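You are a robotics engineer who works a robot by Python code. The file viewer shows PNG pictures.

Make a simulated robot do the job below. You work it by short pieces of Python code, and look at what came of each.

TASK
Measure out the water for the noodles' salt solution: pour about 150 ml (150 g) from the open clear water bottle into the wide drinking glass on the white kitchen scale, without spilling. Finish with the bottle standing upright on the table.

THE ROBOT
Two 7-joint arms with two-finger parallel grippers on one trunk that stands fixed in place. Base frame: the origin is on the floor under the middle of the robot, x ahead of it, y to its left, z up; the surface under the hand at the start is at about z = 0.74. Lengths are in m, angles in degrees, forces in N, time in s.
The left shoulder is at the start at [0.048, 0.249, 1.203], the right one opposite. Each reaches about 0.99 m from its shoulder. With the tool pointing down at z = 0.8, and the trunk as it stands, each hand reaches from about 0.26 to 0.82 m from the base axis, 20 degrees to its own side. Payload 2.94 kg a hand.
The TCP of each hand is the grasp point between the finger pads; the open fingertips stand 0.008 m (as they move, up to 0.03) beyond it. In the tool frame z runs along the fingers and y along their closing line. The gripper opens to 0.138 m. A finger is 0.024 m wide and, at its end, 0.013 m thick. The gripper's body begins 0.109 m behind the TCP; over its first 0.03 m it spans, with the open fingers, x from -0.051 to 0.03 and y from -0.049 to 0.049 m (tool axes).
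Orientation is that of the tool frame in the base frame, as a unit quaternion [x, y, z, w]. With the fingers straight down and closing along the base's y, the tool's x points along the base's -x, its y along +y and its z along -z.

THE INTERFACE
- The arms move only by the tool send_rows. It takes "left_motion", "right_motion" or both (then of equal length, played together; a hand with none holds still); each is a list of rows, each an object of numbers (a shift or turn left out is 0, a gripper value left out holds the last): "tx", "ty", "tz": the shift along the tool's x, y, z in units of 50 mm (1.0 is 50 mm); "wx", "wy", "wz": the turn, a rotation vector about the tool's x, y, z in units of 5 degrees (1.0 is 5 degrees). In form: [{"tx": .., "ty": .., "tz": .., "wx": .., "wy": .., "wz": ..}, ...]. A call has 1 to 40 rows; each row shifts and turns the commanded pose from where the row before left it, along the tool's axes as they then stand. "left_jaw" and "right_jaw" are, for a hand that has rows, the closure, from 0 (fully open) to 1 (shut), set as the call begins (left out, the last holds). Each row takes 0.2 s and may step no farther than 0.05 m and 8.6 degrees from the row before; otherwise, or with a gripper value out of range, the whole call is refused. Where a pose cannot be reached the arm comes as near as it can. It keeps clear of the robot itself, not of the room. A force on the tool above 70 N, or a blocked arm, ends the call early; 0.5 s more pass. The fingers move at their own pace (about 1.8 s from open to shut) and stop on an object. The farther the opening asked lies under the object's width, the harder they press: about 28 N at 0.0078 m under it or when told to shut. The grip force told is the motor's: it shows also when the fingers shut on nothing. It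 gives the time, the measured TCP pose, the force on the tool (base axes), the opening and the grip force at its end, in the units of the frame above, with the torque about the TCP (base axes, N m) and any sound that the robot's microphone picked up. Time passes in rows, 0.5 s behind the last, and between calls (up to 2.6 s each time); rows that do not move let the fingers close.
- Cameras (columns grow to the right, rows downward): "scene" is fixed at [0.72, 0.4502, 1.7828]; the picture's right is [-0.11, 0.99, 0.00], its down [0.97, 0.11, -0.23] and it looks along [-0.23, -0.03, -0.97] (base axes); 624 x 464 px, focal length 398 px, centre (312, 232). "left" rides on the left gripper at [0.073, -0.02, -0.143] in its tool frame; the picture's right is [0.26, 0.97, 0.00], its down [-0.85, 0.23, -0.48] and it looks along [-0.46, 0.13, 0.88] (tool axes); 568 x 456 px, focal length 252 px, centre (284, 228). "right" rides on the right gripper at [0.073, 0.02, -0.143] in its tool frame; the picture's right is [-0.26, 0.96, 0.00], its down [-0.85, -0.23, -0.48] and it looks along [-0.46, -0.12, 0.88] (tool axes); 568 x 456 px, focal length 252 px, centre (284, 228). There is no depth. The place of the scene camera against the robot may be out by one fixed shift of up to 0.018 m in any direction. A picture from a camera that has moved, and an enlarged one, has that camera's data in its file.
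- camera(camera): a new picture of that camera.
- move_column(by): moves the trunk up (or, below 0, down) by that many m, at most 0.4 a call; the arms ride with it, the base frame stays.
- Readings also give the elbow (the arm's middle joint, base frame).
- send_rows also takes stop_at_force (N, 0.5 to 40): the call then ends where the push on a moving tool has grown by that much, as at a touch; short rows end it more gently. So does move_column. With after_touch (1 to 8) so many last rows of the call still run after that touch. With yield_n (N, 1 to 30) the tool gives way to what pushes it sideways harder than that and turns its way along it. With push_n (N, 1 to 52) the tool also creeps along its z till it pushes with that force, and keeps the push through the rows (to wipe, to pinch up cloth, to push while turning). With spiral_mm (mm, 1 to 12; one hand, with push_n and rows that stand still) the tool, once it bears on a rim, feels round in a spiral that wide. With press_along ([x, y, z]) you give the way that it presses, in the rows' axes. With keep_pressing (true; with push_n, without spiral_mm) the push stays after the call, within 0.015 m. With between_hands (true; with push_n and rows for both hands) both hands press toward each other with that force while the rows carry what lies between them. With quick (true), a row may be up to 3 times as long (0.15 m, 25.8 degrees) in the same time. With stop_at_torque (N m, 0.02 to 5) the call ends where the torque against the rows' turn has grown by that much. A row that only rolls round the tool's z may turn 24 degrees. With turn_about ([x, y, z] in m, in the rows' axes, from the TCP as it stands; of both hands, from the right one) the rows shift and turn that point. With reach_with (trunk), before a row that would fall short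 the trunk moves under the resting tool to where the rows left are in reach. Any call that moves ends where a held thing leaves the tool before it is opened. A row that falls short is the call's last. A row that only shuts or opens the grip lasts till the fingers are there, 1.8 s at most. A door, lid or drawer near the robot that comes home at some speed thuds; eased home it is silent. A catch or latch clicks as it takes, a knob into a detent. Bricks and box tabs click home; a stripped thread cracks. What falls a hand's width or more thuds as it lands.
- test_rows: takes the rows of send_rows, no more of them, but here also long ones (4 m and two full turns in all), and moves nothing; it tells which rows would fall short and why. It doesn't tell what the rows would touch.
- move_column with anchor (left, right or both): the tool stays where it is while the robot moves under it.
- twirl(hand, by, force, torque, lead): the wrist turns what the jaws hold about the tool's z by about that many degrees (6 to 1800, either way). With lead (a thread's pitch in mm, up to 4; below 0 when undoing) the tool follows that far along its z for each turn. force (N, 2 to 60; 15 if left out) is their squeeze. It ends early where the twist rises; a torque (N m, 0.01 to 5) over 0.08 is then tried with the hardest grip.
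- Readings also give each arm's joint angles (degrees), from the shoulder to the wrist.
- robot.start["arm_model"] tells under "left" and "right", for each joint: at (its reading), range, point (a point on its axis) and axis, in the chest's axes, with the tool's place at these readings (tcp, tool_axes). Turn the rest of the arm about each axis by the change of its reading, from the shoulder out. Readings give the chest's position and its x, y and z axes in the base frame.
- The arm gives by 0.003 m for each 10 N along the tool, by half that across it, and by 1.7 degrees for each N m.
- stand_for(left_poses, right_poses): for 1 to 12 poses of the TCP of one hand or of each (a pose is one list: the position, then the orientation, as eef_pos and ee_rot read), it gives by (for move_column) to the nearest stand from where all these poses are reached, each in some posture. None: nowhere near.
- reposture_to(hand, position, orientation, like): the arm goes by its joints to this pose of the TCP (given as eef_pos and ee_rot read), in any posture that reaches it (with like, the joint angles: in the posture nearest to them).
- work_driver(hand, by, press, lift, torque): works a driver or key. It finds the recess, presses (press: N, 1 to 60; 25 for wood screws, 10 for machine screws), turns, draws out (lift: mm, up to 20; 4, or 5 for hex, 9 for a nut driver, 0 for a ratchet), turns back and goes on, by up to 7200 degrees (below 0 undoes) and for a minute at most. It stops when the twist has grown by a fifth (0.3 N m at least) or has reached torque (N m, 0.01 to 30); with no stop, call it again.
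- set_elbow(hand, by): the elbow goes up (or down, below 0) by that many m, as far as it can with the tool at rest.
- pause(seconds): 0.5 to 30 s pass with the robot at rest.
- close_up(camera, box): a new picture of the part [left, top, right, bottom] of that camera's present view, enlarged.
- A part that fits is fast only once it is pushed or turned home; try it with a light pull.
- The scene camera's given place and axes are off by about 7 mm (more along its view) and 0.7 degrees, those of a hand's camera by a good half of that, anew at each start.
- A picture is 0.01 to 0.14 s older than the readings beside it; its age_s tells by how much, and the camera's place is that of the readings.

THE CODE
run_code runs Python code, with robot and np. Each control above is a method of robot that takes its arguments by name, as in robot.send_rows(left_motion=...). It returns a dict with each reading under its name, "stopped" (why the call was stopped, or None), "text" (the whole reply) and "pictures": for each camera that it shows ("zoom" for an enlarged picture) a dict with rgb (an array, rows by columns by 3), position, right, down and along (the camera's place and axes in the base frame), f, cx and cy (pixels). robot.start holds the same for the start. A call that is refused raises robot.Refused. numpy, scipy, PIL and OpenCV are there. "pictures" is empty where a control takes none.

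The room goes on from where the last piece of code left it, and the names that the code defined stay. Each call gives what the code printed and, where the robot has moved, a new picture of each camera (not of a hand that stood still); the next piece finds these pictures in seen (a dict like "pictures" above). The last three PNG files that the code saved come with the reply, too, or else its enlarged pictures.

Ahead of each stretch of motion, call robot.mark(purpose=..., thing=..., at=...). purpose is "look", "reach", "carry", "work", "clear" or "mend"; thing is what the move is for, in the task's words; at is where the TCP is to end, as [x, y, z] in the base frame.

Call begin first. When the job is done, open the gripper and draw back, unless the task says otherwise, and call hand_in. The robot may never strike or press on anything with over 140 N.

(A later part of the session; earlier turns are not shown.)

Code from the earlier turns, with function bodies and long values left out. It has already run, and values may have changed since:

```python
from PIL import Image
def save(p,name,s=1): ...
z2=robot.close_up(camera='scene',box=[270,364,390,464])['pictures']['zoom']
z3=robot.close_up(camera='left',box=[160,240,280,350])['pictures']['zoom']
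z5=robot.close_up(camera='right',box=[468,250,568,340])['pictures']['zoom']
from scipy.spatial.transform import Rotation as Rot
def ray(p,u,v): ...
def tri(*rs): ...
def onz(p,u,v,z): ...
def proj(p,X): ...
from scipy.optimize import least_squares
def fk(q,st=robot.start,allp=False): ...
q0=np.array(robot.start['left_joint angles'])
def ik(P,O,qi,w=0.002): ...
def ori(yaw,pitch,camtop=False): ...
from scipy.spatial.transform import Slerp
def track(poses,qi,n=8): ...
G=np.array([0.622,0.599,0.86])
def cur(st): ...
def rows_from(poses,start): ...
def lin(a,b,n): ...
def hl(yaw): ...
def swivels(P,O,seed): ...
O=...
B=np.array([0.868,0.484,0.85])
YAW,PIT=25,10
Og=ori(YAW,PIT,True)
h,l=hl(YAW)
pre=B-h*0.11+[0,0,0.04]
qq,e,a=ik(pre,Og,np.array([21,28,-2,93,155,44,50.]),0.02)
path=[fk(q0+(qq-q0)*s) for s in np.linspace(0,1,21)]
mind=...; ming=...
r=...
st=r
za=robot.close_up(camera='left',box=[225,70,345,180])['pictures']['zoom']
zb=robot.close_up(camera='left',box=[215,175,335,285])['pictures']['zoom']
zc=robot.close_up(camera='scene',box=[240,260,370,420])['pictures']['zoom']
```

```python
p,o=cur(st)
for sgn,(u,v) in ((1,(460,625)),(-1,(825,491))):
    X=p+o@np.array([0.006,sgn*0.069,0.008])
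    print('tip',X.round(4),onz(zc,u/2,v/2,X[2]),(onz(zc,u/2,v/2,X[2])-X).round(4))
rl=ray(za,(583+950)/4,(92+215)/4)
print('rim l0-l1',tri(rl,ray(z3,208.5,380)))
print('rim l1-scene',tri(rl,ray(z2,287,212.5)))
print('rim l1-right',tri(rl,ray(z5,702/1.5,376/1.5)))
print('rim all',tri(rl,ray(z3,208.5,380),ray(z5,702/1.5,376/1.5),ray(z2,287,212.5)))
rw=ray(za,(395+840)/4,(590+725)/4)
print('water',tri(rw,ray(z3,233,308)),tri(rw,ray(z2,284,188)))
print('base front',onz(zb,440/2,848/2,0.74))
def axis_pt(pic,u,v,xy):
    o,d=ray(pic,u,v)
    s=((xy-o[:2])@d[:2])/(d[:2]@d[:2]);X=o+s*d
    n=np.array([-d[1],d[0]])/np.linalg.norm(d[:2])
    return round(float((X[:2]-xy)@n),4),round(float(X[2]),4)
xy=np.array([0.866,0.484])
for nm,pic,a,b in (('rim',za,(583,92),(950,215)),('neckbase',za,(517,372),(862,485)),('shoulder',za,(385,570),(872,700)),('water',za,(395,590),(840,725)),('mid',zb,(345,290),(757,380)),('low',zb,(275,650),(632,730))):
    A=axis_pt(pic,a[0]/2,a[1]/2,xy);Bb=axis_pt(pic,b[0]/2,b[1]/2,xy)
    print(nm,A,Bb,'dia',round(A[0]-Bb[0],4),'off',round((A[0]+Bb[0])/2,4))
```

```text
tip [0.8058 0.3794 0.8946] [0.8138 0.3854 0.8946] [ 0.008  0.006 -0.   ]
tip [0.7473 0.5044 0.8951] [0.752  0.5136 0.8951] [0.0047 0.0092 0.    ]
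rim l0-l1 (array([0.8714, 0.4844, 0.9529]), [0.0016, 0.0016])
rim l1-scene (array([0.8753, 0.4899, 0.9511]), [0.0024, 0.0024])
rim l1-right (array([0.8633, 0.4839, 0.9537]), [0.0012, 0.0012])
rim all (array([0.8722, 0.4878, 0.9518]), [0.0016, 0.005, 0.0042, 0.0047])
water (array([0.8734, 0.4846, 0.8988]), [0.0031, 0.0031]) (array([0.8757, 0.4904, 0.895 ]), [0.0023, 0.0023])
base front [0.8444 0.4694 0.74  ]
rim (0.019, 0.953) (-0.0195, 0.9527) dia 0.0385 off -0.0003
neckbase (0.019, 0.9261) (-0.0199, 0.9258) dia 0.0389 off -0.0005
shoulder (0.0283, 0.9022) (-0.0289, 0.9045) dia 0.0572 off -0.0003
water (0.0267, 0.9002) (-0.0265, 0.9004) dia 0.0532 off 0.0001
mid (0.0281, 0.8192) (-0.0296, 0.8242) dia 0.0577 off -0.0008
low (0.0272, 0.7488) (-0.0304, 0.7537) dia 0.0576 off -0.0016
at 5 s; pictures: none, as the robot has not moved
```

```python
import cv2,subprocess,glob,PIL
print(PIL.__version__,cv2.__version__)
fonts=glob.glob('/usr/share/fonts/**/*.[ot]tf',recursive=True)
print(len(fonts),[f for f in fonts if 'Bold' in f][:30])
# volume model (heights from the bottle's base)
HB=0.2125
hs=np.linspace(0.005,HB,420);dh=hs[1]-hs[0]
rin=np.interp(hs,[0,0.160,0.186,HB],[0.0265,0.0265,0.0172,0.0172])
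def vol(t,head=0):
    t=np.radians(t)
    zl=HB*np.cos(t)-0.0172*np.sin(t)+head
    u=np.clip((zl-hs*np.cos(t))/np.sin(t)/rin,-1,1)
    return float((rin**2*(np.arcsin(u)+np.pi/2+u*np.sqrt(1-u*u))).sum()*dh*1e6)
V0=float((np.pi*rin**2)[hs<0.159].sum()*dh*1e6);print('V0',V0)
for t in list(range(50,90,2)): print(t,round(V0-vol(t),1),round(V0-vol(t,0.003),1),round(V0-vol(t,0.006),1))
DBOX=[360,250,400,280]
zd=robot.close_up(camera='scene',box=DBOX)['pictures']['zoom'];save(zd,'z0.png')
print({a:(b if a!='rgb' else b.shape) for a,b in zd.items()})
```

```text
12.3.0 4.12.0
0 []
V0 339.7864747142322
50 -46.3 -51.5 -55.9
52 -43.9 -49.8 -54.6
54 -41.1 -47.5 -53.1
56 -37.8 -44.9 -51.1
58 -34.0 -41.7 -48.6
60 -29.6 -38.1 -45.7
62 -24.5 -33.8 -42.2
64 -18.6 -28.8 -38.0
66 -11.7 -22.8 -33.1
68 -3.4 -15.8 -27.2
70 6.5 -7.3 -20.0
72 18.7 3.1 -11.3
74 34.0 16.2 -0.2
76 53.8 33.1 14.0
78 80.1 55.7 33.0
80 114.2 86.7 59.7
82 151.8 123.2 94.2
84 190.5 161.8 132.2
86 228.6 200.8 171.4
88 264.6 238.5 210.3
{'position': array([0.72  , 0.4502, 1.7828]), 'right': array([-0.1107,  0.9939,  0.    ]), 'down': array([ 0.9673,  0.1078, -0.2298]), 'along': array([-0.2284, -0.0254, -0.9732]), 'f': 6161.3, 'cx': -739.7, 'cy': -278.4, 'age_s': 0.081, 'rgb': (464, 624, 3)}
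at 5 s; pictures: z0.png
```

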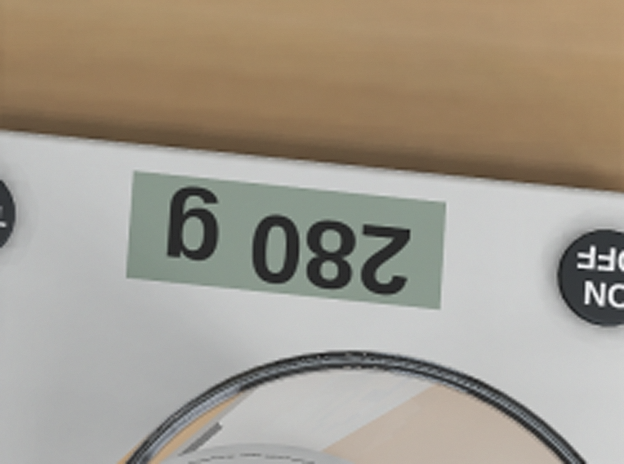

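```python
from PIL import ImageFont,ImageDraw
Hm=cv2.getPerspectiveTransform(np.float32([[441,309],[127,277],[134,171],[447,202]]),np.float32([[0,0],[315,0],[315,107],[0,107]]))
def norm(m):
    ys,xs=np.nonzero(m);m=m[ys.min():ys.max()+1,xs.min():xs.max()+1].astype(np.float32)
    v=cv2.GaussianBlur(cv2.resize(m,(20,28),interpolation=cv2.INTER_AREA),(0,0),1.0).ravel();v=v-v.mean()
    return v/np.linalg.norm(v)
def holes(m):
    ys,xs=np.nonzero(m);m=np.pad(m[ys.min():ys.max()+1,xs.min():xs.max()+1],2)
    n,lab,stt,cen=cv2.connectedComponentsWithStats((~m.astype(bool)).astype(np.uint8),connectivity=4)
    return sum(1 for i in range(1,n) if i!=lab[0,0] and stt[i,4]>15)
NH=[1,0,0,0,1,0,1,0,2,1]
TPL={d:[] for d in range(10)};sheet=[]
fnt=ImageFont.load_default(size=92)
for d in range(10):
    for sw in (2,3):
        im=Image.new('L',(90,130));ImageDraw.Draw(im).text((12,5),str(d),font=fnt,fill=255,stroke_width=sw,stroke_fill=255)
        TPL[d].append(norm(np.array(im)>128))
    sheet.append(np.array(im))
# a '1' with a foot, as bold grotesque faces have it
m=np.zeros((70,48),np.uint8);m[:,19:32]=1;m[60:,:]=1;cv2.fillPoly(m,[np.int32([[19,0],[2,11],[2,22],[19,12]])],1);TPL[1].append(norm(m))
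def rect(pic):
    return cv2.warpPerspective(np.ascontiguousarray(pic['rgb']),Hm,(315,107))
def read(pic,verbose=False):
    g=rect(pic)[:,:,1].astype(float);bg=np.percentile(g,70);fg=np.percentile(g,4)
    m=(g<(bg+fg)/2).astype(np.uint8);m[:4]=0;m[-3:]=0;m[:,:4]=0;m[:,-4:]=0
    n,lab,stt,cen=cv2.connectedComponentsWithStats(m)
    ids=sorted([i for i in range(1,n) if stt[i,4]>300 and stt[i,1]<25 and 55<stt[i,3]<80 and stt[i,2]<62],key=lambda i:stt[i,0])
    if len(ids)!=3: return None
    s=''
    for i in ids:
        mm=lab==i;v=norm(mm);nh=holes(mm)
        sc=np.array([max(t@v for t in TPL[d])-0.25*(nh!=NH[d]) for d in range(10)])
        if verbose: print(stt[i],nh,sc.round(2))
        if sc.max()<0.55: return None
        s+=str(int(sc.argmax()))
    return int(s)
print(read(zd,True))
# cross-check with another face
for font in (cv2.FONT_HERSHEY_SIMPLEX,cv2.FONT_HERSHEY_DUPLEX):
    out=[]
    for d in range(10):
        im=np.zeros((130,100),np.uint8);cv2.putText(im,str(d),(10,100),font,3,255,9);mm=im>128;v=norm(mm);nh=holes(mm)
        sc=np.array([max(t@v for t in TPL[k])-0.25*(nh!=NH[k]) for k in range(10)]);out.append((int(sc.argmax()),round(float(sc.max()),2)))
    print(out)
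Image.fromarray(np.hstack(sheet)).save('z0.png');Image.fromarray(rect(zd)).save('z1.png')
```

```text
[  36    9   47   68 1710] 0 [-0.13  0.39  0.89  0.5  -0.45 -0.1  -0.28  0.44  0.    0.03]
[  90    9   48   69 2052] 2 [ 0.36 -0.06 -0.09  0.54 -0.17  0.32  0.49 -0.33  0.98  0.29]
[ 145    9   47   69 1898] 1 [ 1.   -0.02 -0.1   0.3  -0.05  0.3   0.78 -0.52  0.41  0.78]
280
[(0, 0.97), (1, 0.97), (2, 0.95), (3, 0.59), (4, 0.79), (5, 0.89), (6, 0.95), (7, 0.92), (8, 0.89), (9, 0.94)]
[(0, 0.99), (1, 0.9), (2, 0.94), (5, 0.58), (4, 0.91), (5, 0.87), (6, 0.91), (7, 0.97), (8, 0.92), (9, 0.9)]
at 5 s; pictures: z0.png, z1.png
```

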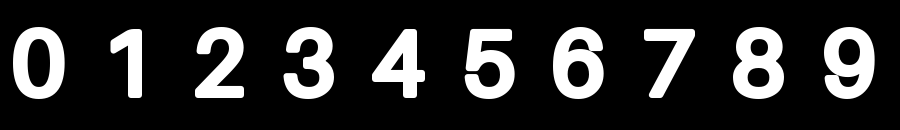

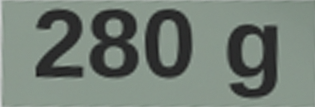

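```python
Bxy=np.array([0.869,0.4845]);G=np.array([0.622,0.598,0.86])
h,l=hl(YAW);Z=np.array([0,0,1.])
Pg=np.r_[Bxy,0.842]-0.007*h
lip_t=Og.T@(np.r_[Bxy,0.9525]+0.019*l-Pg)   # lip in tool axes
PY=35
def pour_pose(t,zc,back=0.018,yaw=PY):
    h,l=hl(yaw);O=Rot.from_rotvec(-h*np.radians(t)).as_matrix()@ori(yaw,PIT,True)
    return (G-back*l+zc*Z-O@lip_t,O)
c=cur(st)
poses=lin(c,(Pg,Og),4)+[(Pg+0.05*Z,Og)]
poses+=lin(poses[-1],pour_pose(50,0.06,0.03),10)
poses+=[pour_pose(t,0.022) for t in (60,68,76,84,90,96)]
print(robot.test_rows(left_motion=rows_from(poses,c))['text'])
def ease(n):
    s=np.linspace(0,1,n+1)[1:];return s*s*(3-2*s)
sl=Slerp([0,1],Rot.from_matrix([c[1],Og]))
poses=[(np.r_[c[0][:2]+(Pg[:2]-c[0][:2])*s,c[0][2]+(Pg[2]-c[0][2])*(1-(1-s)**1.5)],sl(s).as_matrix()) for s in ease(8)]
robot.mark(purpose='reach',thing='water bottle',at=Pg.tolist())
r=robot.send_rows(left_motion=rows_from(poses,c),left_jaw=0.3)
print(r['text'])
```

```text
every row is in reach
time_s: 6.9
left_eef_pos: [0.8616, 0.4795, 0.841]
left_ee_rot: [0.749, 0.168, 0.625, -0.138]
left_force: [0.8, -0.3, -0.2]
left_ft_torque: [0.03, 0.01, -0.06]
left_grip_width: 0.096
left_grasp_force: 0.0
left_joint angles: [36.3, 30.0, -7.2, 63.1, 149.1, 31.4, 64.6]
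left_elbow: [0.2832, 0.4053, 0.9492]
right_eef_pos: [0.5021, 0.0935, 1.1441]
right_ee_rot: [-0.001, 1.0, 0.0, -0.001]
right_force: [0.2, -0.2, 0.7]
right_ft_torque: [0.01, 0.02, 0.0]
right_grip_width: 0.1381
right_grasp_force: 0.0
right_joint angles: [110.4, 28.4, -73.2, 74.6, -72.5, 97.0, -109.1]
right_elbow: [0.4219, -0.2412, 1.3506]
left joints allow a turn about the tool's z of: [280.0, -160.0]
trunk travel left (down, up): [-0.375, 0.359]
chest position: [0.0258, -0.0002, 1.2041]
chest axes: [[0.9975, 0.0, -0.0702], [0.0, 1.0, -0.0004], [0.0702, 0.0004, 0.9975]]
at 7 s; pictures: scene, left
```

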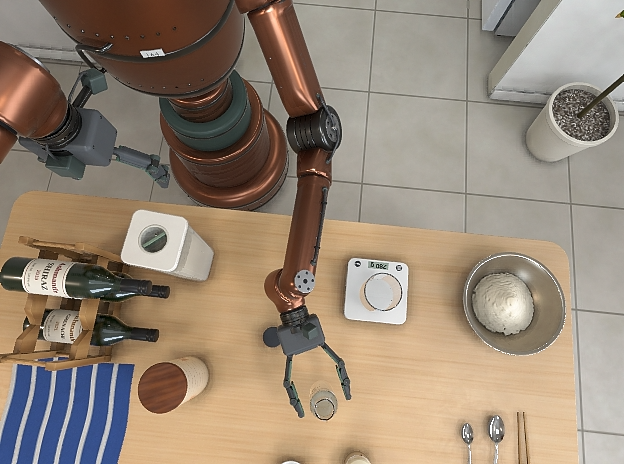

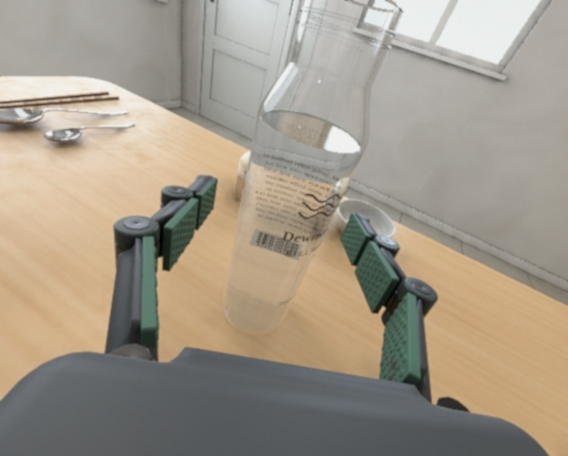

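```python
st=r
za=robot.close_up(camera='left',box=[170,0,420,345])['pictures']['zoom']
zc=robot.close_up(camera='scene',box=[270,350,370,430])['pictures']['zoom']
p,o=cur(st)
im=Image.fromarray(za['rgb']).resize((1136,912),Image.LANCZOS);d=ImageDraw.Draw(im)
for zz,rr in ((0.74,0.027),(0.842,0.029),(0.899,0.0265),(0.9525,0.0193)):
    a=np.linspace(0,2*np.pi,60);X=np.c_[Bxy[0]+rr*np.cos(a),Bxy[1]+rr*np.sin(a),0*a+zz]
    d.line([tuple(x) for x in proj(za,X)*2],fill=(255,0,0))
for s in (1,-1):
    X=np.array([p+o@np.array([x,s*0.048,z]) for x,z in ((0.012,0.024),(-0.012,0.024),(-0.012,-0.012),(0.012,-0.012),(0.012,0.024))])
    d.line([tuple(x) for x in proj(za,X)*2],fill=(0,0,255))
im.save('z0.png');save(zc,'z1.png',1.5)
print(o.T@(np.r_[Bxy,p[2]]-p))
```

```text
[ 0.00159043 -0.00138451  0.00867835]
at 7 s; pictures: z0.png, z1.png
```

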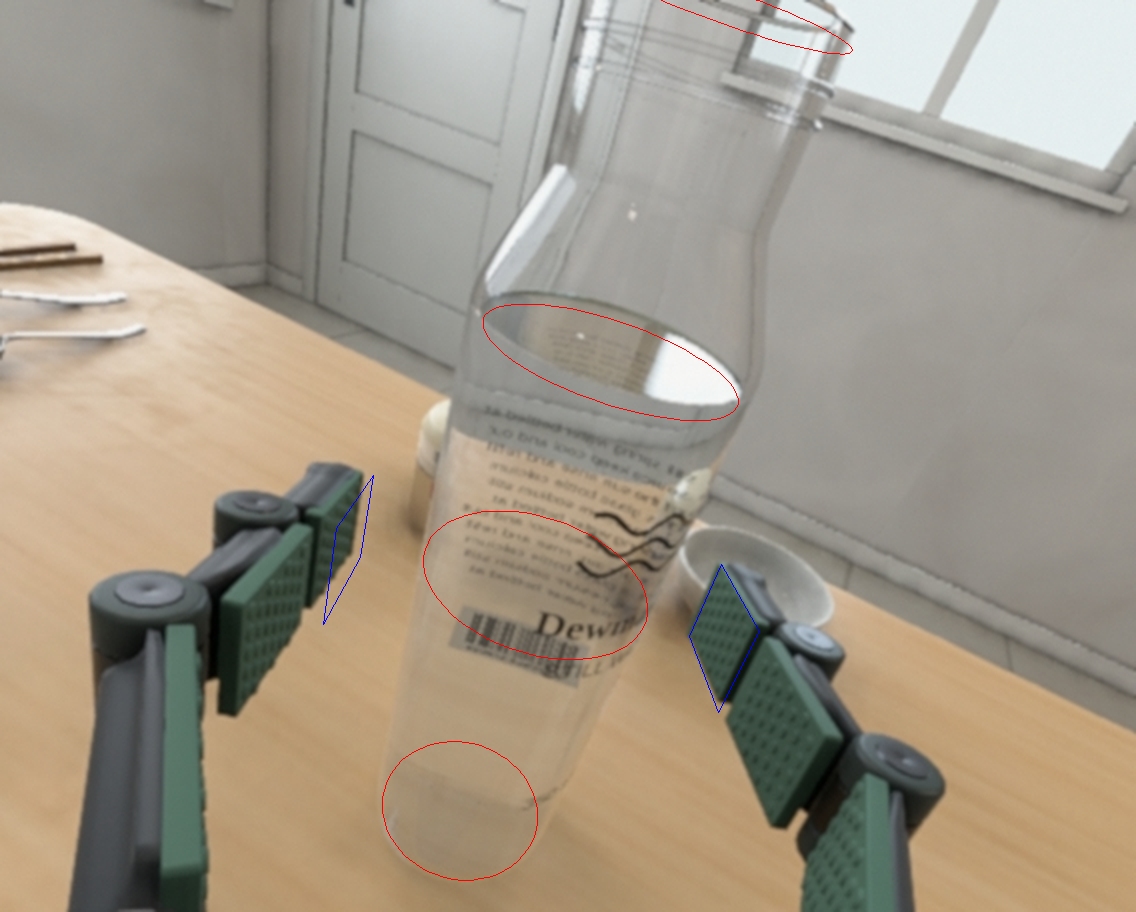

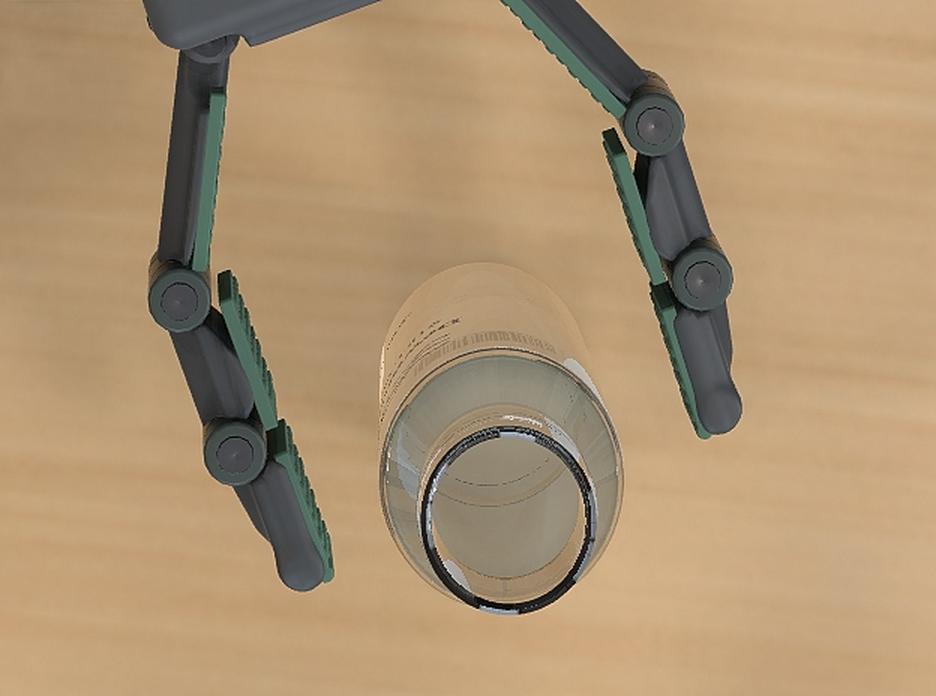

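```python
robot.mark(purpose='reach',thing='water bottle',at=Pg.tolist())
r=robot.send_rows(left_motion=[{}],left_jaw=1.0)
def brief(r): print({k:r[k] for k in ('stopped','time_s','left_eef_pos','left_ee_rot','left_force','left_ft_torque','left_grip_width','left_grasp_force','left_joint angles') if k in r})
print(r['text']);st=r
za=robot.close_up(camera='left',box=[170,0,420,345])['pictures']['zoom']
zc=robot.close_up(camera='scene',box=[270,350,370,430])['pictures']['zoom']
save(za,'z0.png',2);save(zc,'z1.png',1.5)
```

```text
time_s: 8.2
left_eef_pos: [0.8616, 0.4796, 0.8409]
left_ee_rot: [0.75, 0.168, 0.625, -0.138]
left_force: [-0.6, -0.4, 0.7]
left_mean force: [-0.28, -0.1, -0.15]
left_ft_torque: [-0.01, -0.02, 0.01]
left_grip_width: 0.0564
left_grasp_force: 27.2
left_joint angles: [36.3, 30.1, -7.3, 63.1, 149.4, 31.5, 64.3]
left_elbow: [0.2832, 0.4053, 0.9492]
right_eef_pos: [0.5021, 0.0936, 1.1441]
right_ee_rot: [-0.001, 1.0, 0.0, -0.001]
right_force: [-0.2, -0.4, 0.2]
right_mean force: [0.04, -0.02, -0.07]
right_ft_torque: [-0.02, -0.01, -0.01]
right_grip_width: 0.1381
right_grasp_force: 0.0
right_joint angles: [110.4, 28.4, -73.2, 74.6, -72.5, 97.0, -109.1]
right_elbow: [0.4219, -0.2412, 1.3506]
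left joints allow a turn about the tool's z of: [280.0, -160.0]
trunk travel left (down, up): [-0.375, 0.359]
chest position: [0.0258, -0.0002, 1.2041]
chest axes: [[0.9975, 0.0, -0.0702], [0.0, 1.0, -0.0004], [0.0702, 0.0004, 0.9975]]
at 8 s; pictures: scene, left, z0.png, z1.png
```

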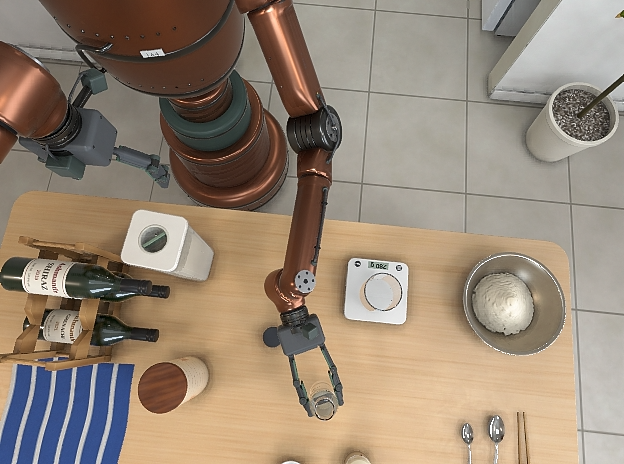

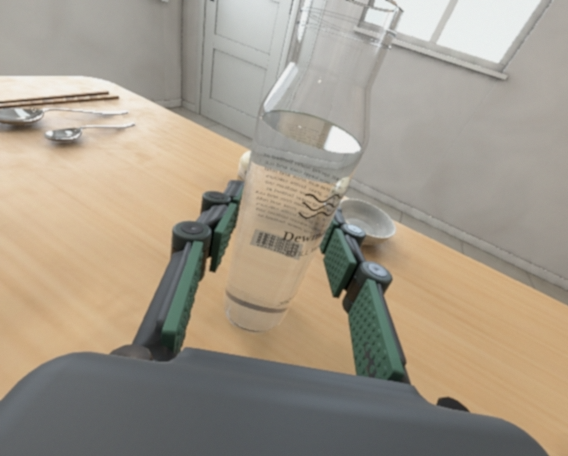

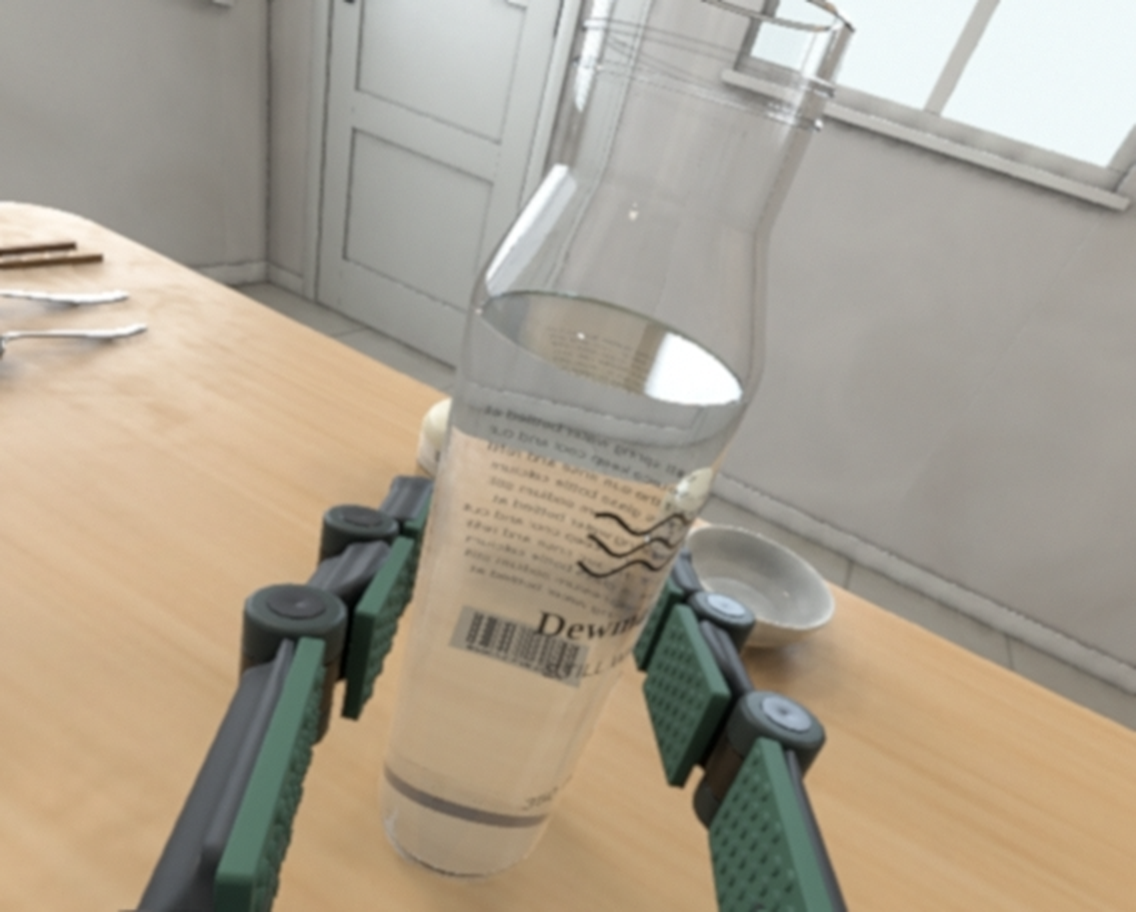

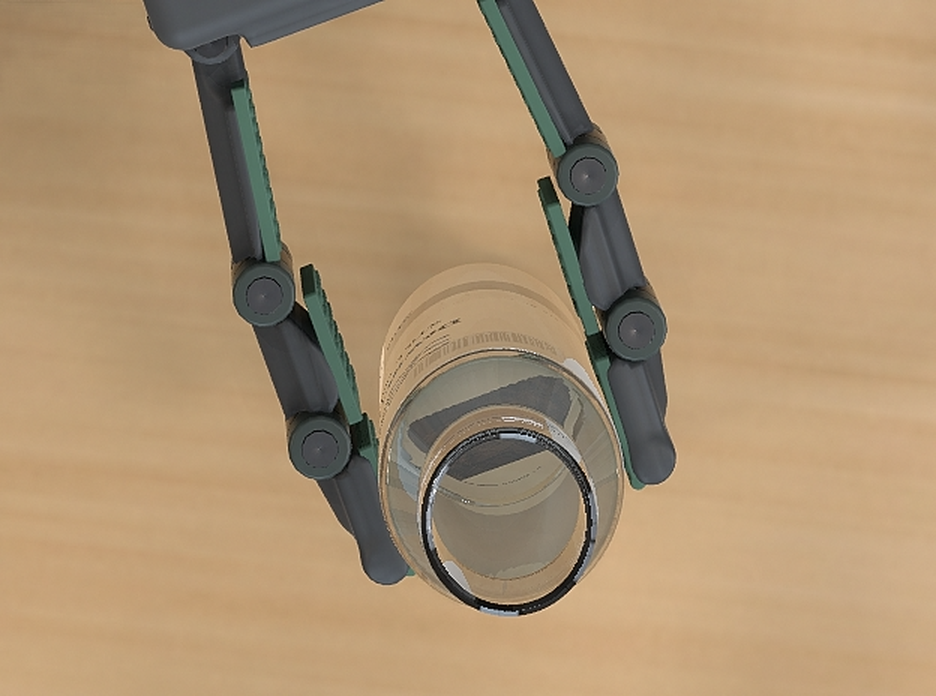

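```python
pg_m,og_m=cur(st)
up_t=og_m.T@Z
ax_t=og_m.T@(np.r_[Bxy,pg_m[2]]-pg_m);ax_t[1]=0.0;ax_t[2]=0.0075
side_t=np.array([0,-1.,0]);side_t-=up_t*(side_t@up_t);side_t/=np.linalg.norm(side_t)
fw_t=np.cross(side_t,up_t)
lip_t=ax_t+up_t*(0.9535-pg_m[2])+0.019*side_t
Bt=np.stack([fw_t,side_t,up_t],1)   # bottle axes in the tool frame
def bottle_ori(t,yaw):
    h,l=hl(yaw);return Rot.from_rotvec(-h*np.radians(t)).as_matrix()@np.stack([h,l,Z],1)@Bt.T
def pour_pose(t,zc,back=0.018,yaw=PY):
    h,l=hl(yaw);O=bottle_ori(t,yaw);return (G-back*l+zc*Z-O@lip_t,O)
def tilt_of(r): return float(np.degrees(np.arccos((cur(r)[1]@up_t)[2])))
def lip_of(r):
    p,o=cur(r);return p+o@lip_t
hh=np.linspace(0,0.2135,60);rr=np.interp(hh,[0,0.16,0.186,0.196,0.2,0.204,0.2135],[0.029,0.029,0.0195,0.021,0.021,0.0195,0.0195])
aa=np.linspace(0,2*np.pi,36,endpoint=False)
BP=np.array([ax_t+up_t*(0.74+x-pg_m[2])+y*(np.cos(a)*side_t+np.sin(a)*fw_t) for x,y in zip(hh,rr) for a in aa])
HP=np.array([[x,y,z] for x in (-0.012,0.012) for y in (-0.05,0.05) for z in (0.03,0,-0.05,-0.1)]+[[x,y,z] for x in (-0.051,0.03) for y in (-0.05,0.05) for z in (-0.109,-0.17)]+[[0.095,-0.04,-0.125],[0.095,0,-0.125]])
def clear(pose,pts=BP):
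    X=pose[0]+pts@pose[1].T;d=np.linalg.norm(X[:,:2]-G[:2],axis=1)
    return np.hypot(np.maximum(d-0.044,0),np.maximum(X[:,2]-G[2],0)).min().round(4),np.hypot(d-0.044,np.maximum(X[:,2]-G[2],0)).min().round(4),(X[:,2].min()-0.74).round(4)
sm=lambda s:(lambda s:s*s*(3-2*s))(np.clip(s,0,1))
cmd=(Pg,Og)
end=pour_pose(52,0.052,0.024)
N=24;poses=[]
for s in np.linspace(0,1,N+1)[1:]:
    a=sm((s-0.12)/0.88);t=52*sm((s-0.3)/0.7)
    P=np.r_[Pg[:2]+(end[0][:2]-Pg[:2])*a,Pg[2]+0.045*sm(s/0.3)+(end[0][2]-Pg[2]-0.045)*sm((s-0.4)/0.6)]
    O=bottle_ori(t,YAW+(PY-YAW)*a)
    if s<0.2: O=Slerp([0,1],Rot.from_matrix([Og,O]))(s/0.2).as_matrix()
    poses.append((P,O))
cl=np.array([clear(x)+clear(x,HP) for x in poses]);print(cl[[3,6,10,14,18,21,23]],end[0])
for t,zc in ((60,0.036),(66,0.026),(72,0.022),(78,0.02),(84,0.018)): print(t,clear(pour_pose(t,zc)),clear(pour_pose(t,zc),HP))
rows=rows_from(poses,cmd)
tr=robot.test_rows(left_motion=rows)['text'];print(tr)
if 'every row' in tr and cl[:,0].min()>0.015 and cl[6:,2].min()>0.02:
    robot.mark(purpose='carry',thing='water bottle',at=end[0].tolist())
    r=robot.send_rows(left_motion=rows);cmd=poses[-1];st=r;brief(r)
    print('tilt',tilt_of(r),'lip-G',(lip_of(r)-G).round(4),'err',(cur(r)[0]-cmd[0]).round(4))
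```

```text
[[0.1979 0.1979 0.0275 0.1131 0.1131 0.0975]
 [0.183  0.183  0.0462 0.1102 0.1102 0.1163]
 [0.1477 0.1477 0.0428 0.0958 0.0958 0.11  ]
 [0.1002 0.1002 0.0337 0.068  0.068  0.0899]
 [0.049  0.049  0.0306 0.0498 0.0498 0.0699]
 [0.0247 0.0247 0.0321 0.0423 0.0423 0.0612]
 [0.0198 0.0198 0.0327 0.0408 0.0408 0.0594]] [0.68718516 0.49154342 0.85752043]
60 (np.float64(0.0122), np.float64(0.0122), np.float64(0.0406)) (np.float64(0.0463), np.float64(0.0463), np.float64(0.0575))
66 (np.float64(0.0097), np.float64(0.0097), np.float64(0.05)) (np.float64(0.0539), np.float64(0.0539), np.float64(0.0594))
72 (np.float64(0.0103), np.float64(0.0103), np.float64(0.0665)) (np.float64(0.0608), np.float64(0.0608), np.float64(0.0683))
78 (np.float64(0.0122), np.float64(0.0122), np.float64(0.0858)) (np.float64(0.0666), np.float64(0.0666), np.float64(0.08))
84 (np.float64(0.0137), np.float64(0.0137), np.float64(0.1057)) (np.float64(0.0701), np.float64(0.0701), np.float64(0.0923))
every row is in reach
{'stopped': None, 'time_s': 14.1, 'left_eef_pos': [0.6879, 0.4909, 0.8563], 'left_ee_rot': [0.578, 0.476, 0.646, 0.149], 'left_force': [-0.6, 0.5, 0.2], 'left_ft_torque': [0.09, 0.32, 0.02], 'left_grip_width': 0.0559, 'left_grasp_force': 24.3, 'left_joint angles': [7.7, 18.7, 13.2, 100.6, 158.3, 31.2, 90.5]}
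tilt 51.74871085252986 lip-G [ 0.0155 -0.02    0.0511] err [ 0.0007 -0.0006 -0.0012]
at 14 s; pictures: scene, left
```

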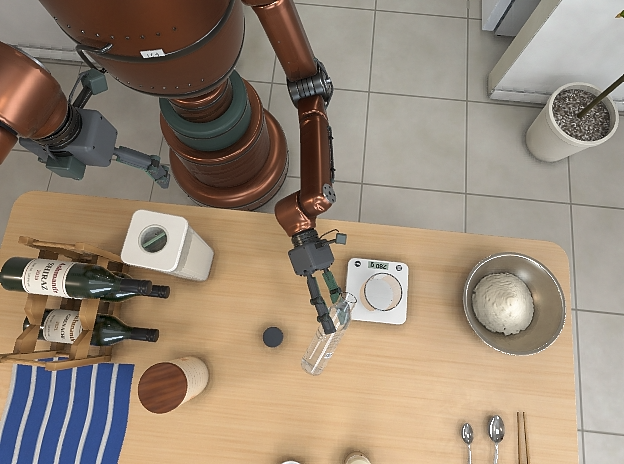

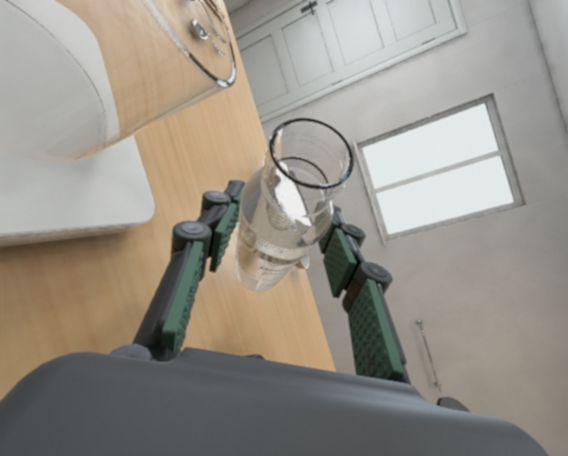

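```python
print(r['text'])
za=robot.close_up(camera='left',box=[190,100,400,310])['pictures']['zoom']
zc=robot.close_up(camera='scene',box=[270,250,420,390])['pictures']['zoom']
zr=robot.camera(camera='right')['pictures']['right']
save(za,'z0.png',2);save(zc,'z1.png',2);save(zr,'z2.png',2)
```

```text
time_s: 14.1
left_eef_pos: [0.6879, 0.4909, 0.8563]
left_ee_rot: [0.578, 0.476, 0.646, 0.149]
left_force: [-0.6, 0.5, 0.2]
left_ft_torque: [0.09, 0.32, 0.02]
left_grip_width: 0.0559
left_grasp_force: 24.3
left_joint angles: [7.7, 18.7, 13.2, 100.6, 158.3, 31.2, 90.5]
left_elbow: [0.1061, 0.3738, 0.8546]
right_eef_pos: [0.5022, 0.0948, 1.1442]
right_ee_rot: [-0.001, 1.0, 0.0, -0.001]
right_force: [0.1, -0.1, -0.2]
right_ft_torque: [0.01, 0.02, 0.0]
right_grip_width: 0.1381
right_grasp_force: 0.1
right_joint angles: [110.4, 28.4, -73.2, 74.6, -72.5, 97.0, -109.1]
right_elbow: [0.4219, -0.2412, 1.3506]
left joints allow a turn about the tool's z of: [350.0, -90.0]
trunk travel left (down, up): [-0.375, 0.359]
chest position: [0.0262, 0.0001, 1.2039]
chest axes: [[0.9975, 0.0, -0.0706], [0.0, 1.0, -0.0007], [0.0706, 0.0007, 0.9975]]
at 15 s; pictures: z0.png, z1.png, z2.png
```

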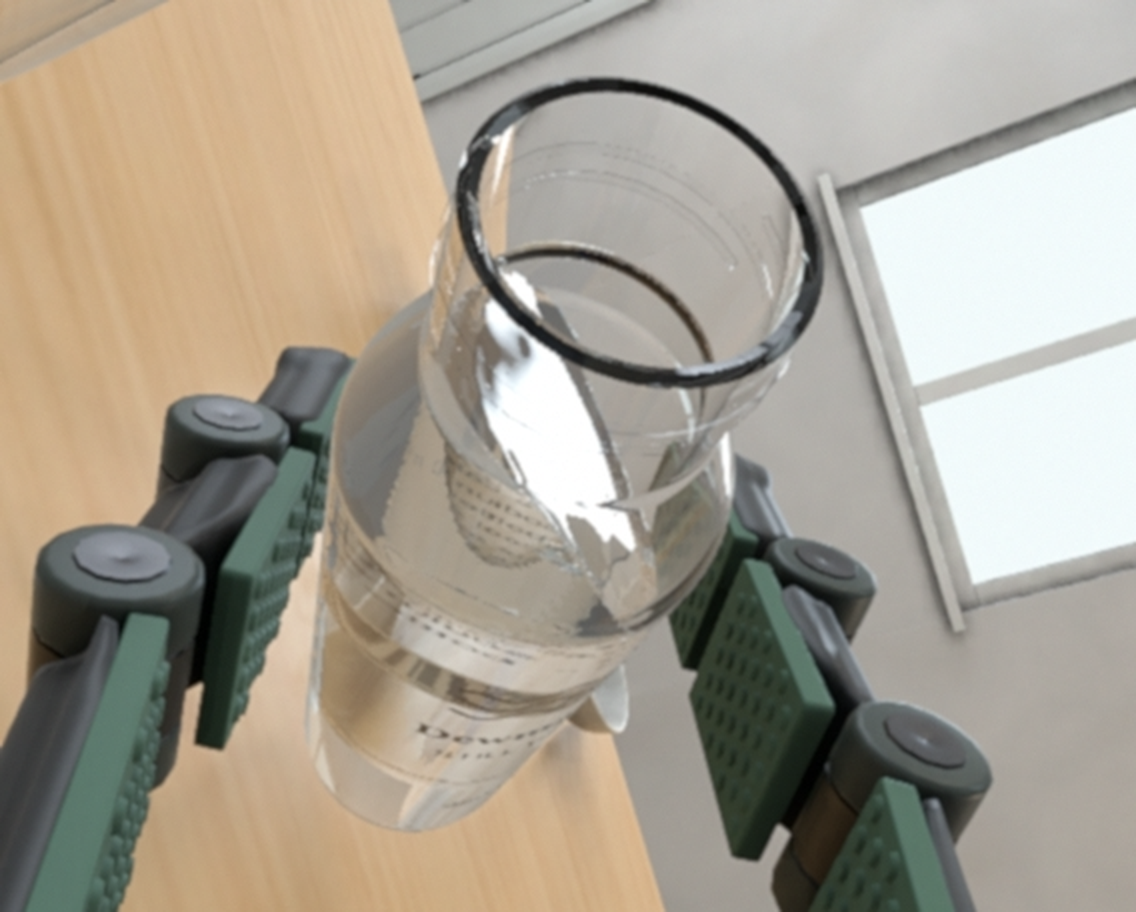

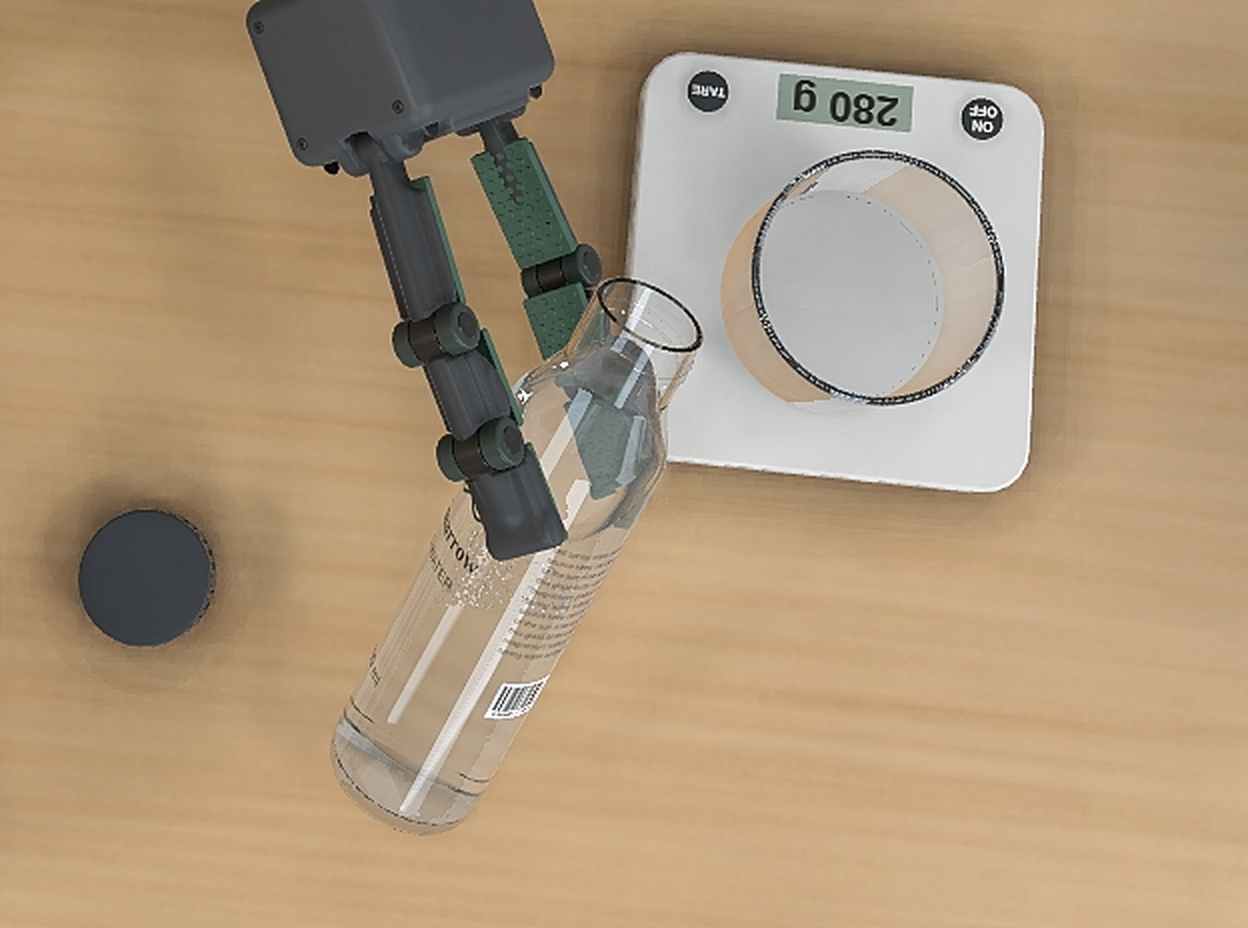

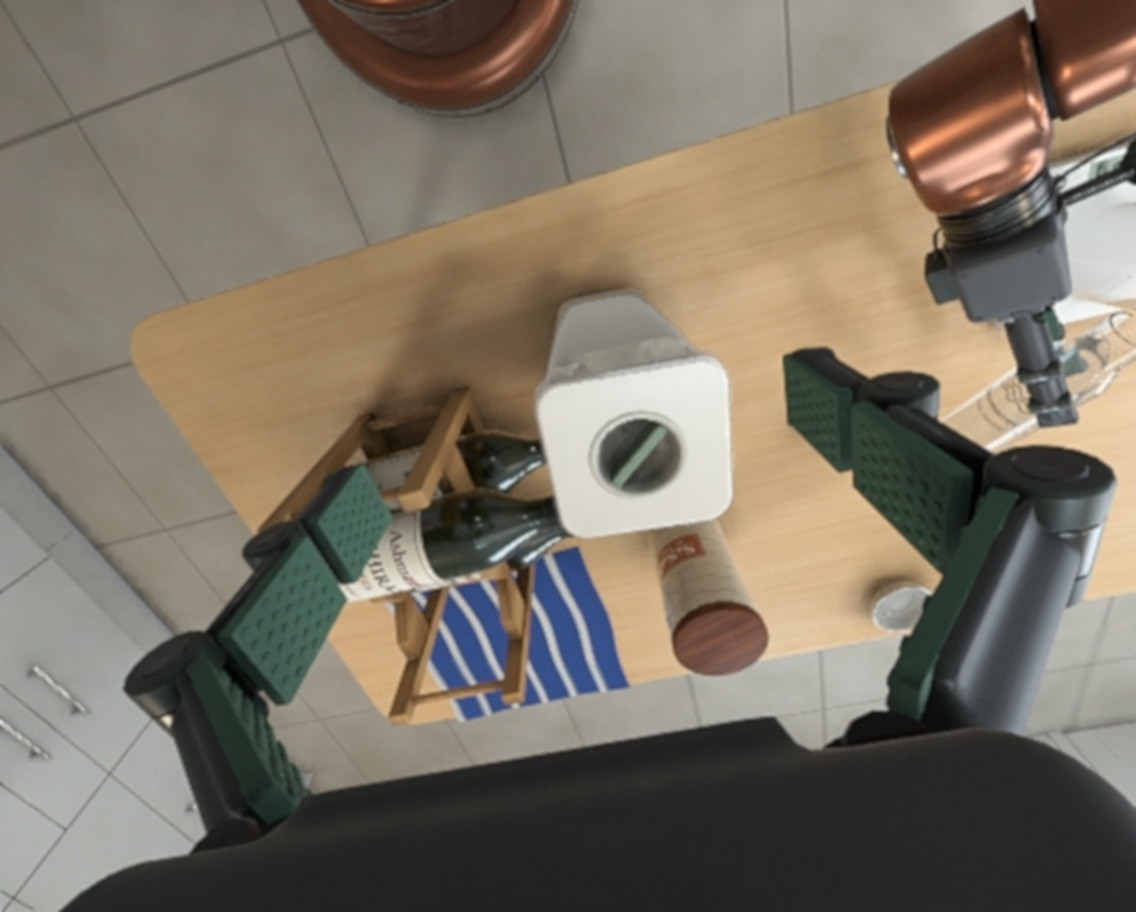

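```python
def corr(pic):
    q=dict(pic);q['position']=np.array(pic['position'])-np.array([0.006,0.0075,0]);return q
m,e=tri(ray(corr(zc),651/2,315/2),ray(za,640/2,232/2));print('mouth',m,e)
p,o=cur(st);print('mouth in tool',(o.T@(m-p)).round(4))
oo,dd=ray(corr(zc),405/2,778/2)
for zz in (0.75,0.76,0.77,0.78,0.80,0.82):
    X=oo+dd*(zz-oo[2])/dd[2];a=(m-X)/np.linalg.norm(m-X)
    print(zz,X.round(3),'len',np.linalg.norm(m-X).round(4),'tilt',np.degrees(np.arccos(a[2])).round(1),'tool axis',(o.T@a).round(2),'px',(proj(za,X)*2).round(0))
r2=robot.pause(seconds=1.0);print(r2['text'])
zr2=robot.close_up(camera='right',box=[450,130,568,240])['pictures']['zoom'];save(zr2,'z0.png',2)
zc2=robot.close_up(camera='scene',box=[270,250,420,390])['pictures']['zoom'];save(zc2,'z1.png',2)
print(np.abs(zc2['rgb'].astype(float)-zc['rgb']).mean())
```

```text
mouth [0.6436 0.5181 0.8902] [0.0005, 0.0005]
mouth in tool [ 0.0534 -0.0028 -0.0314]
0.75 [0.813 0.454 0.75 ] len 0.2288 tilt 52.2 tool axis [ 0.79  0.08 -0.61] px [[337. 737.]]
0.76 [0.812 0.454 0.76 ] len 0.2221 tilt 54.1 tool axis [ 0.79  0.04 -0.61] px [[367. 731.]]
0.77 [0.811 0.453 0.77 ] len 0.2157 tilt 56.1 tool axis [ 0.78  0.01 -0.62] px [[397. 724.]]
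0.78 [0.81  0.453 0.78 ] len 0.2096 tilt 58.3 tool axis [ 0.78 -0.02 -0.63] px [[428. 717.]]
0.8 [0.808 0.453 0.8  ] len 0.1983 tilt 62.9 tool axis [ 0.76 -0.1  -0.65] px [[492. 702.]]
0.82 [0.806 0.453 0.82 ] len 0.1885 tilt 68.1 tool axis [ 0.73 -0.19 -0.66] px [[560. 686.]]
time_s: 15.6
left_eef_pos: [0.6879, 0.4908, 0.8563]
left_ee_rot: [0.578, 0.476, 0.646, 0.149]
left_force: [-0.2, -0.6, -0.1]
left_mean force: [-0.17, 0.11, -0.16]
left_ft_torque: [0.08, 0.31, -0.01]
left_grip_width: 0.0559
left_grasp_force: 24.8
left_joint angles: [7.7, 18.7, 13.2, 100.6, 158.3, 31.2, 90.5]
left_elbow: [0.1061, 0.3738, 0.8546]
right_eef_pos: [0.5022, 0.0949, 1.1441]
right_ee_rot: [-0.001, 1.0, 0.0, -0.001]
right_force: [0.5, -0.4, 0.1]
right_mean force: [0.17, -0.07, -0.16]
right_ft_torque: [-0.01, 0.01, 0.01]
right_grip_width: 0.1381
right_grasp_force: 0.1
right_joint angles: [110.4, 28.4, -73.2, 74.6, -72.5, 97.0, -109.1]
right_elbow: [0.4219, -0.2412, 1.3506]
trunk travel left (down, up): [-0.375, 0.359]
chest position: [0.0263, 0.0001, 1.2039]
chest axes: [[0.9975, 0.0, -0.0707], [0.0, 1.0, -0.0007], [0.0707, 0.0007, 0.9975]]
1.1642869971264367
at 16 s; pictures: scene, z0.png, z1.png
```

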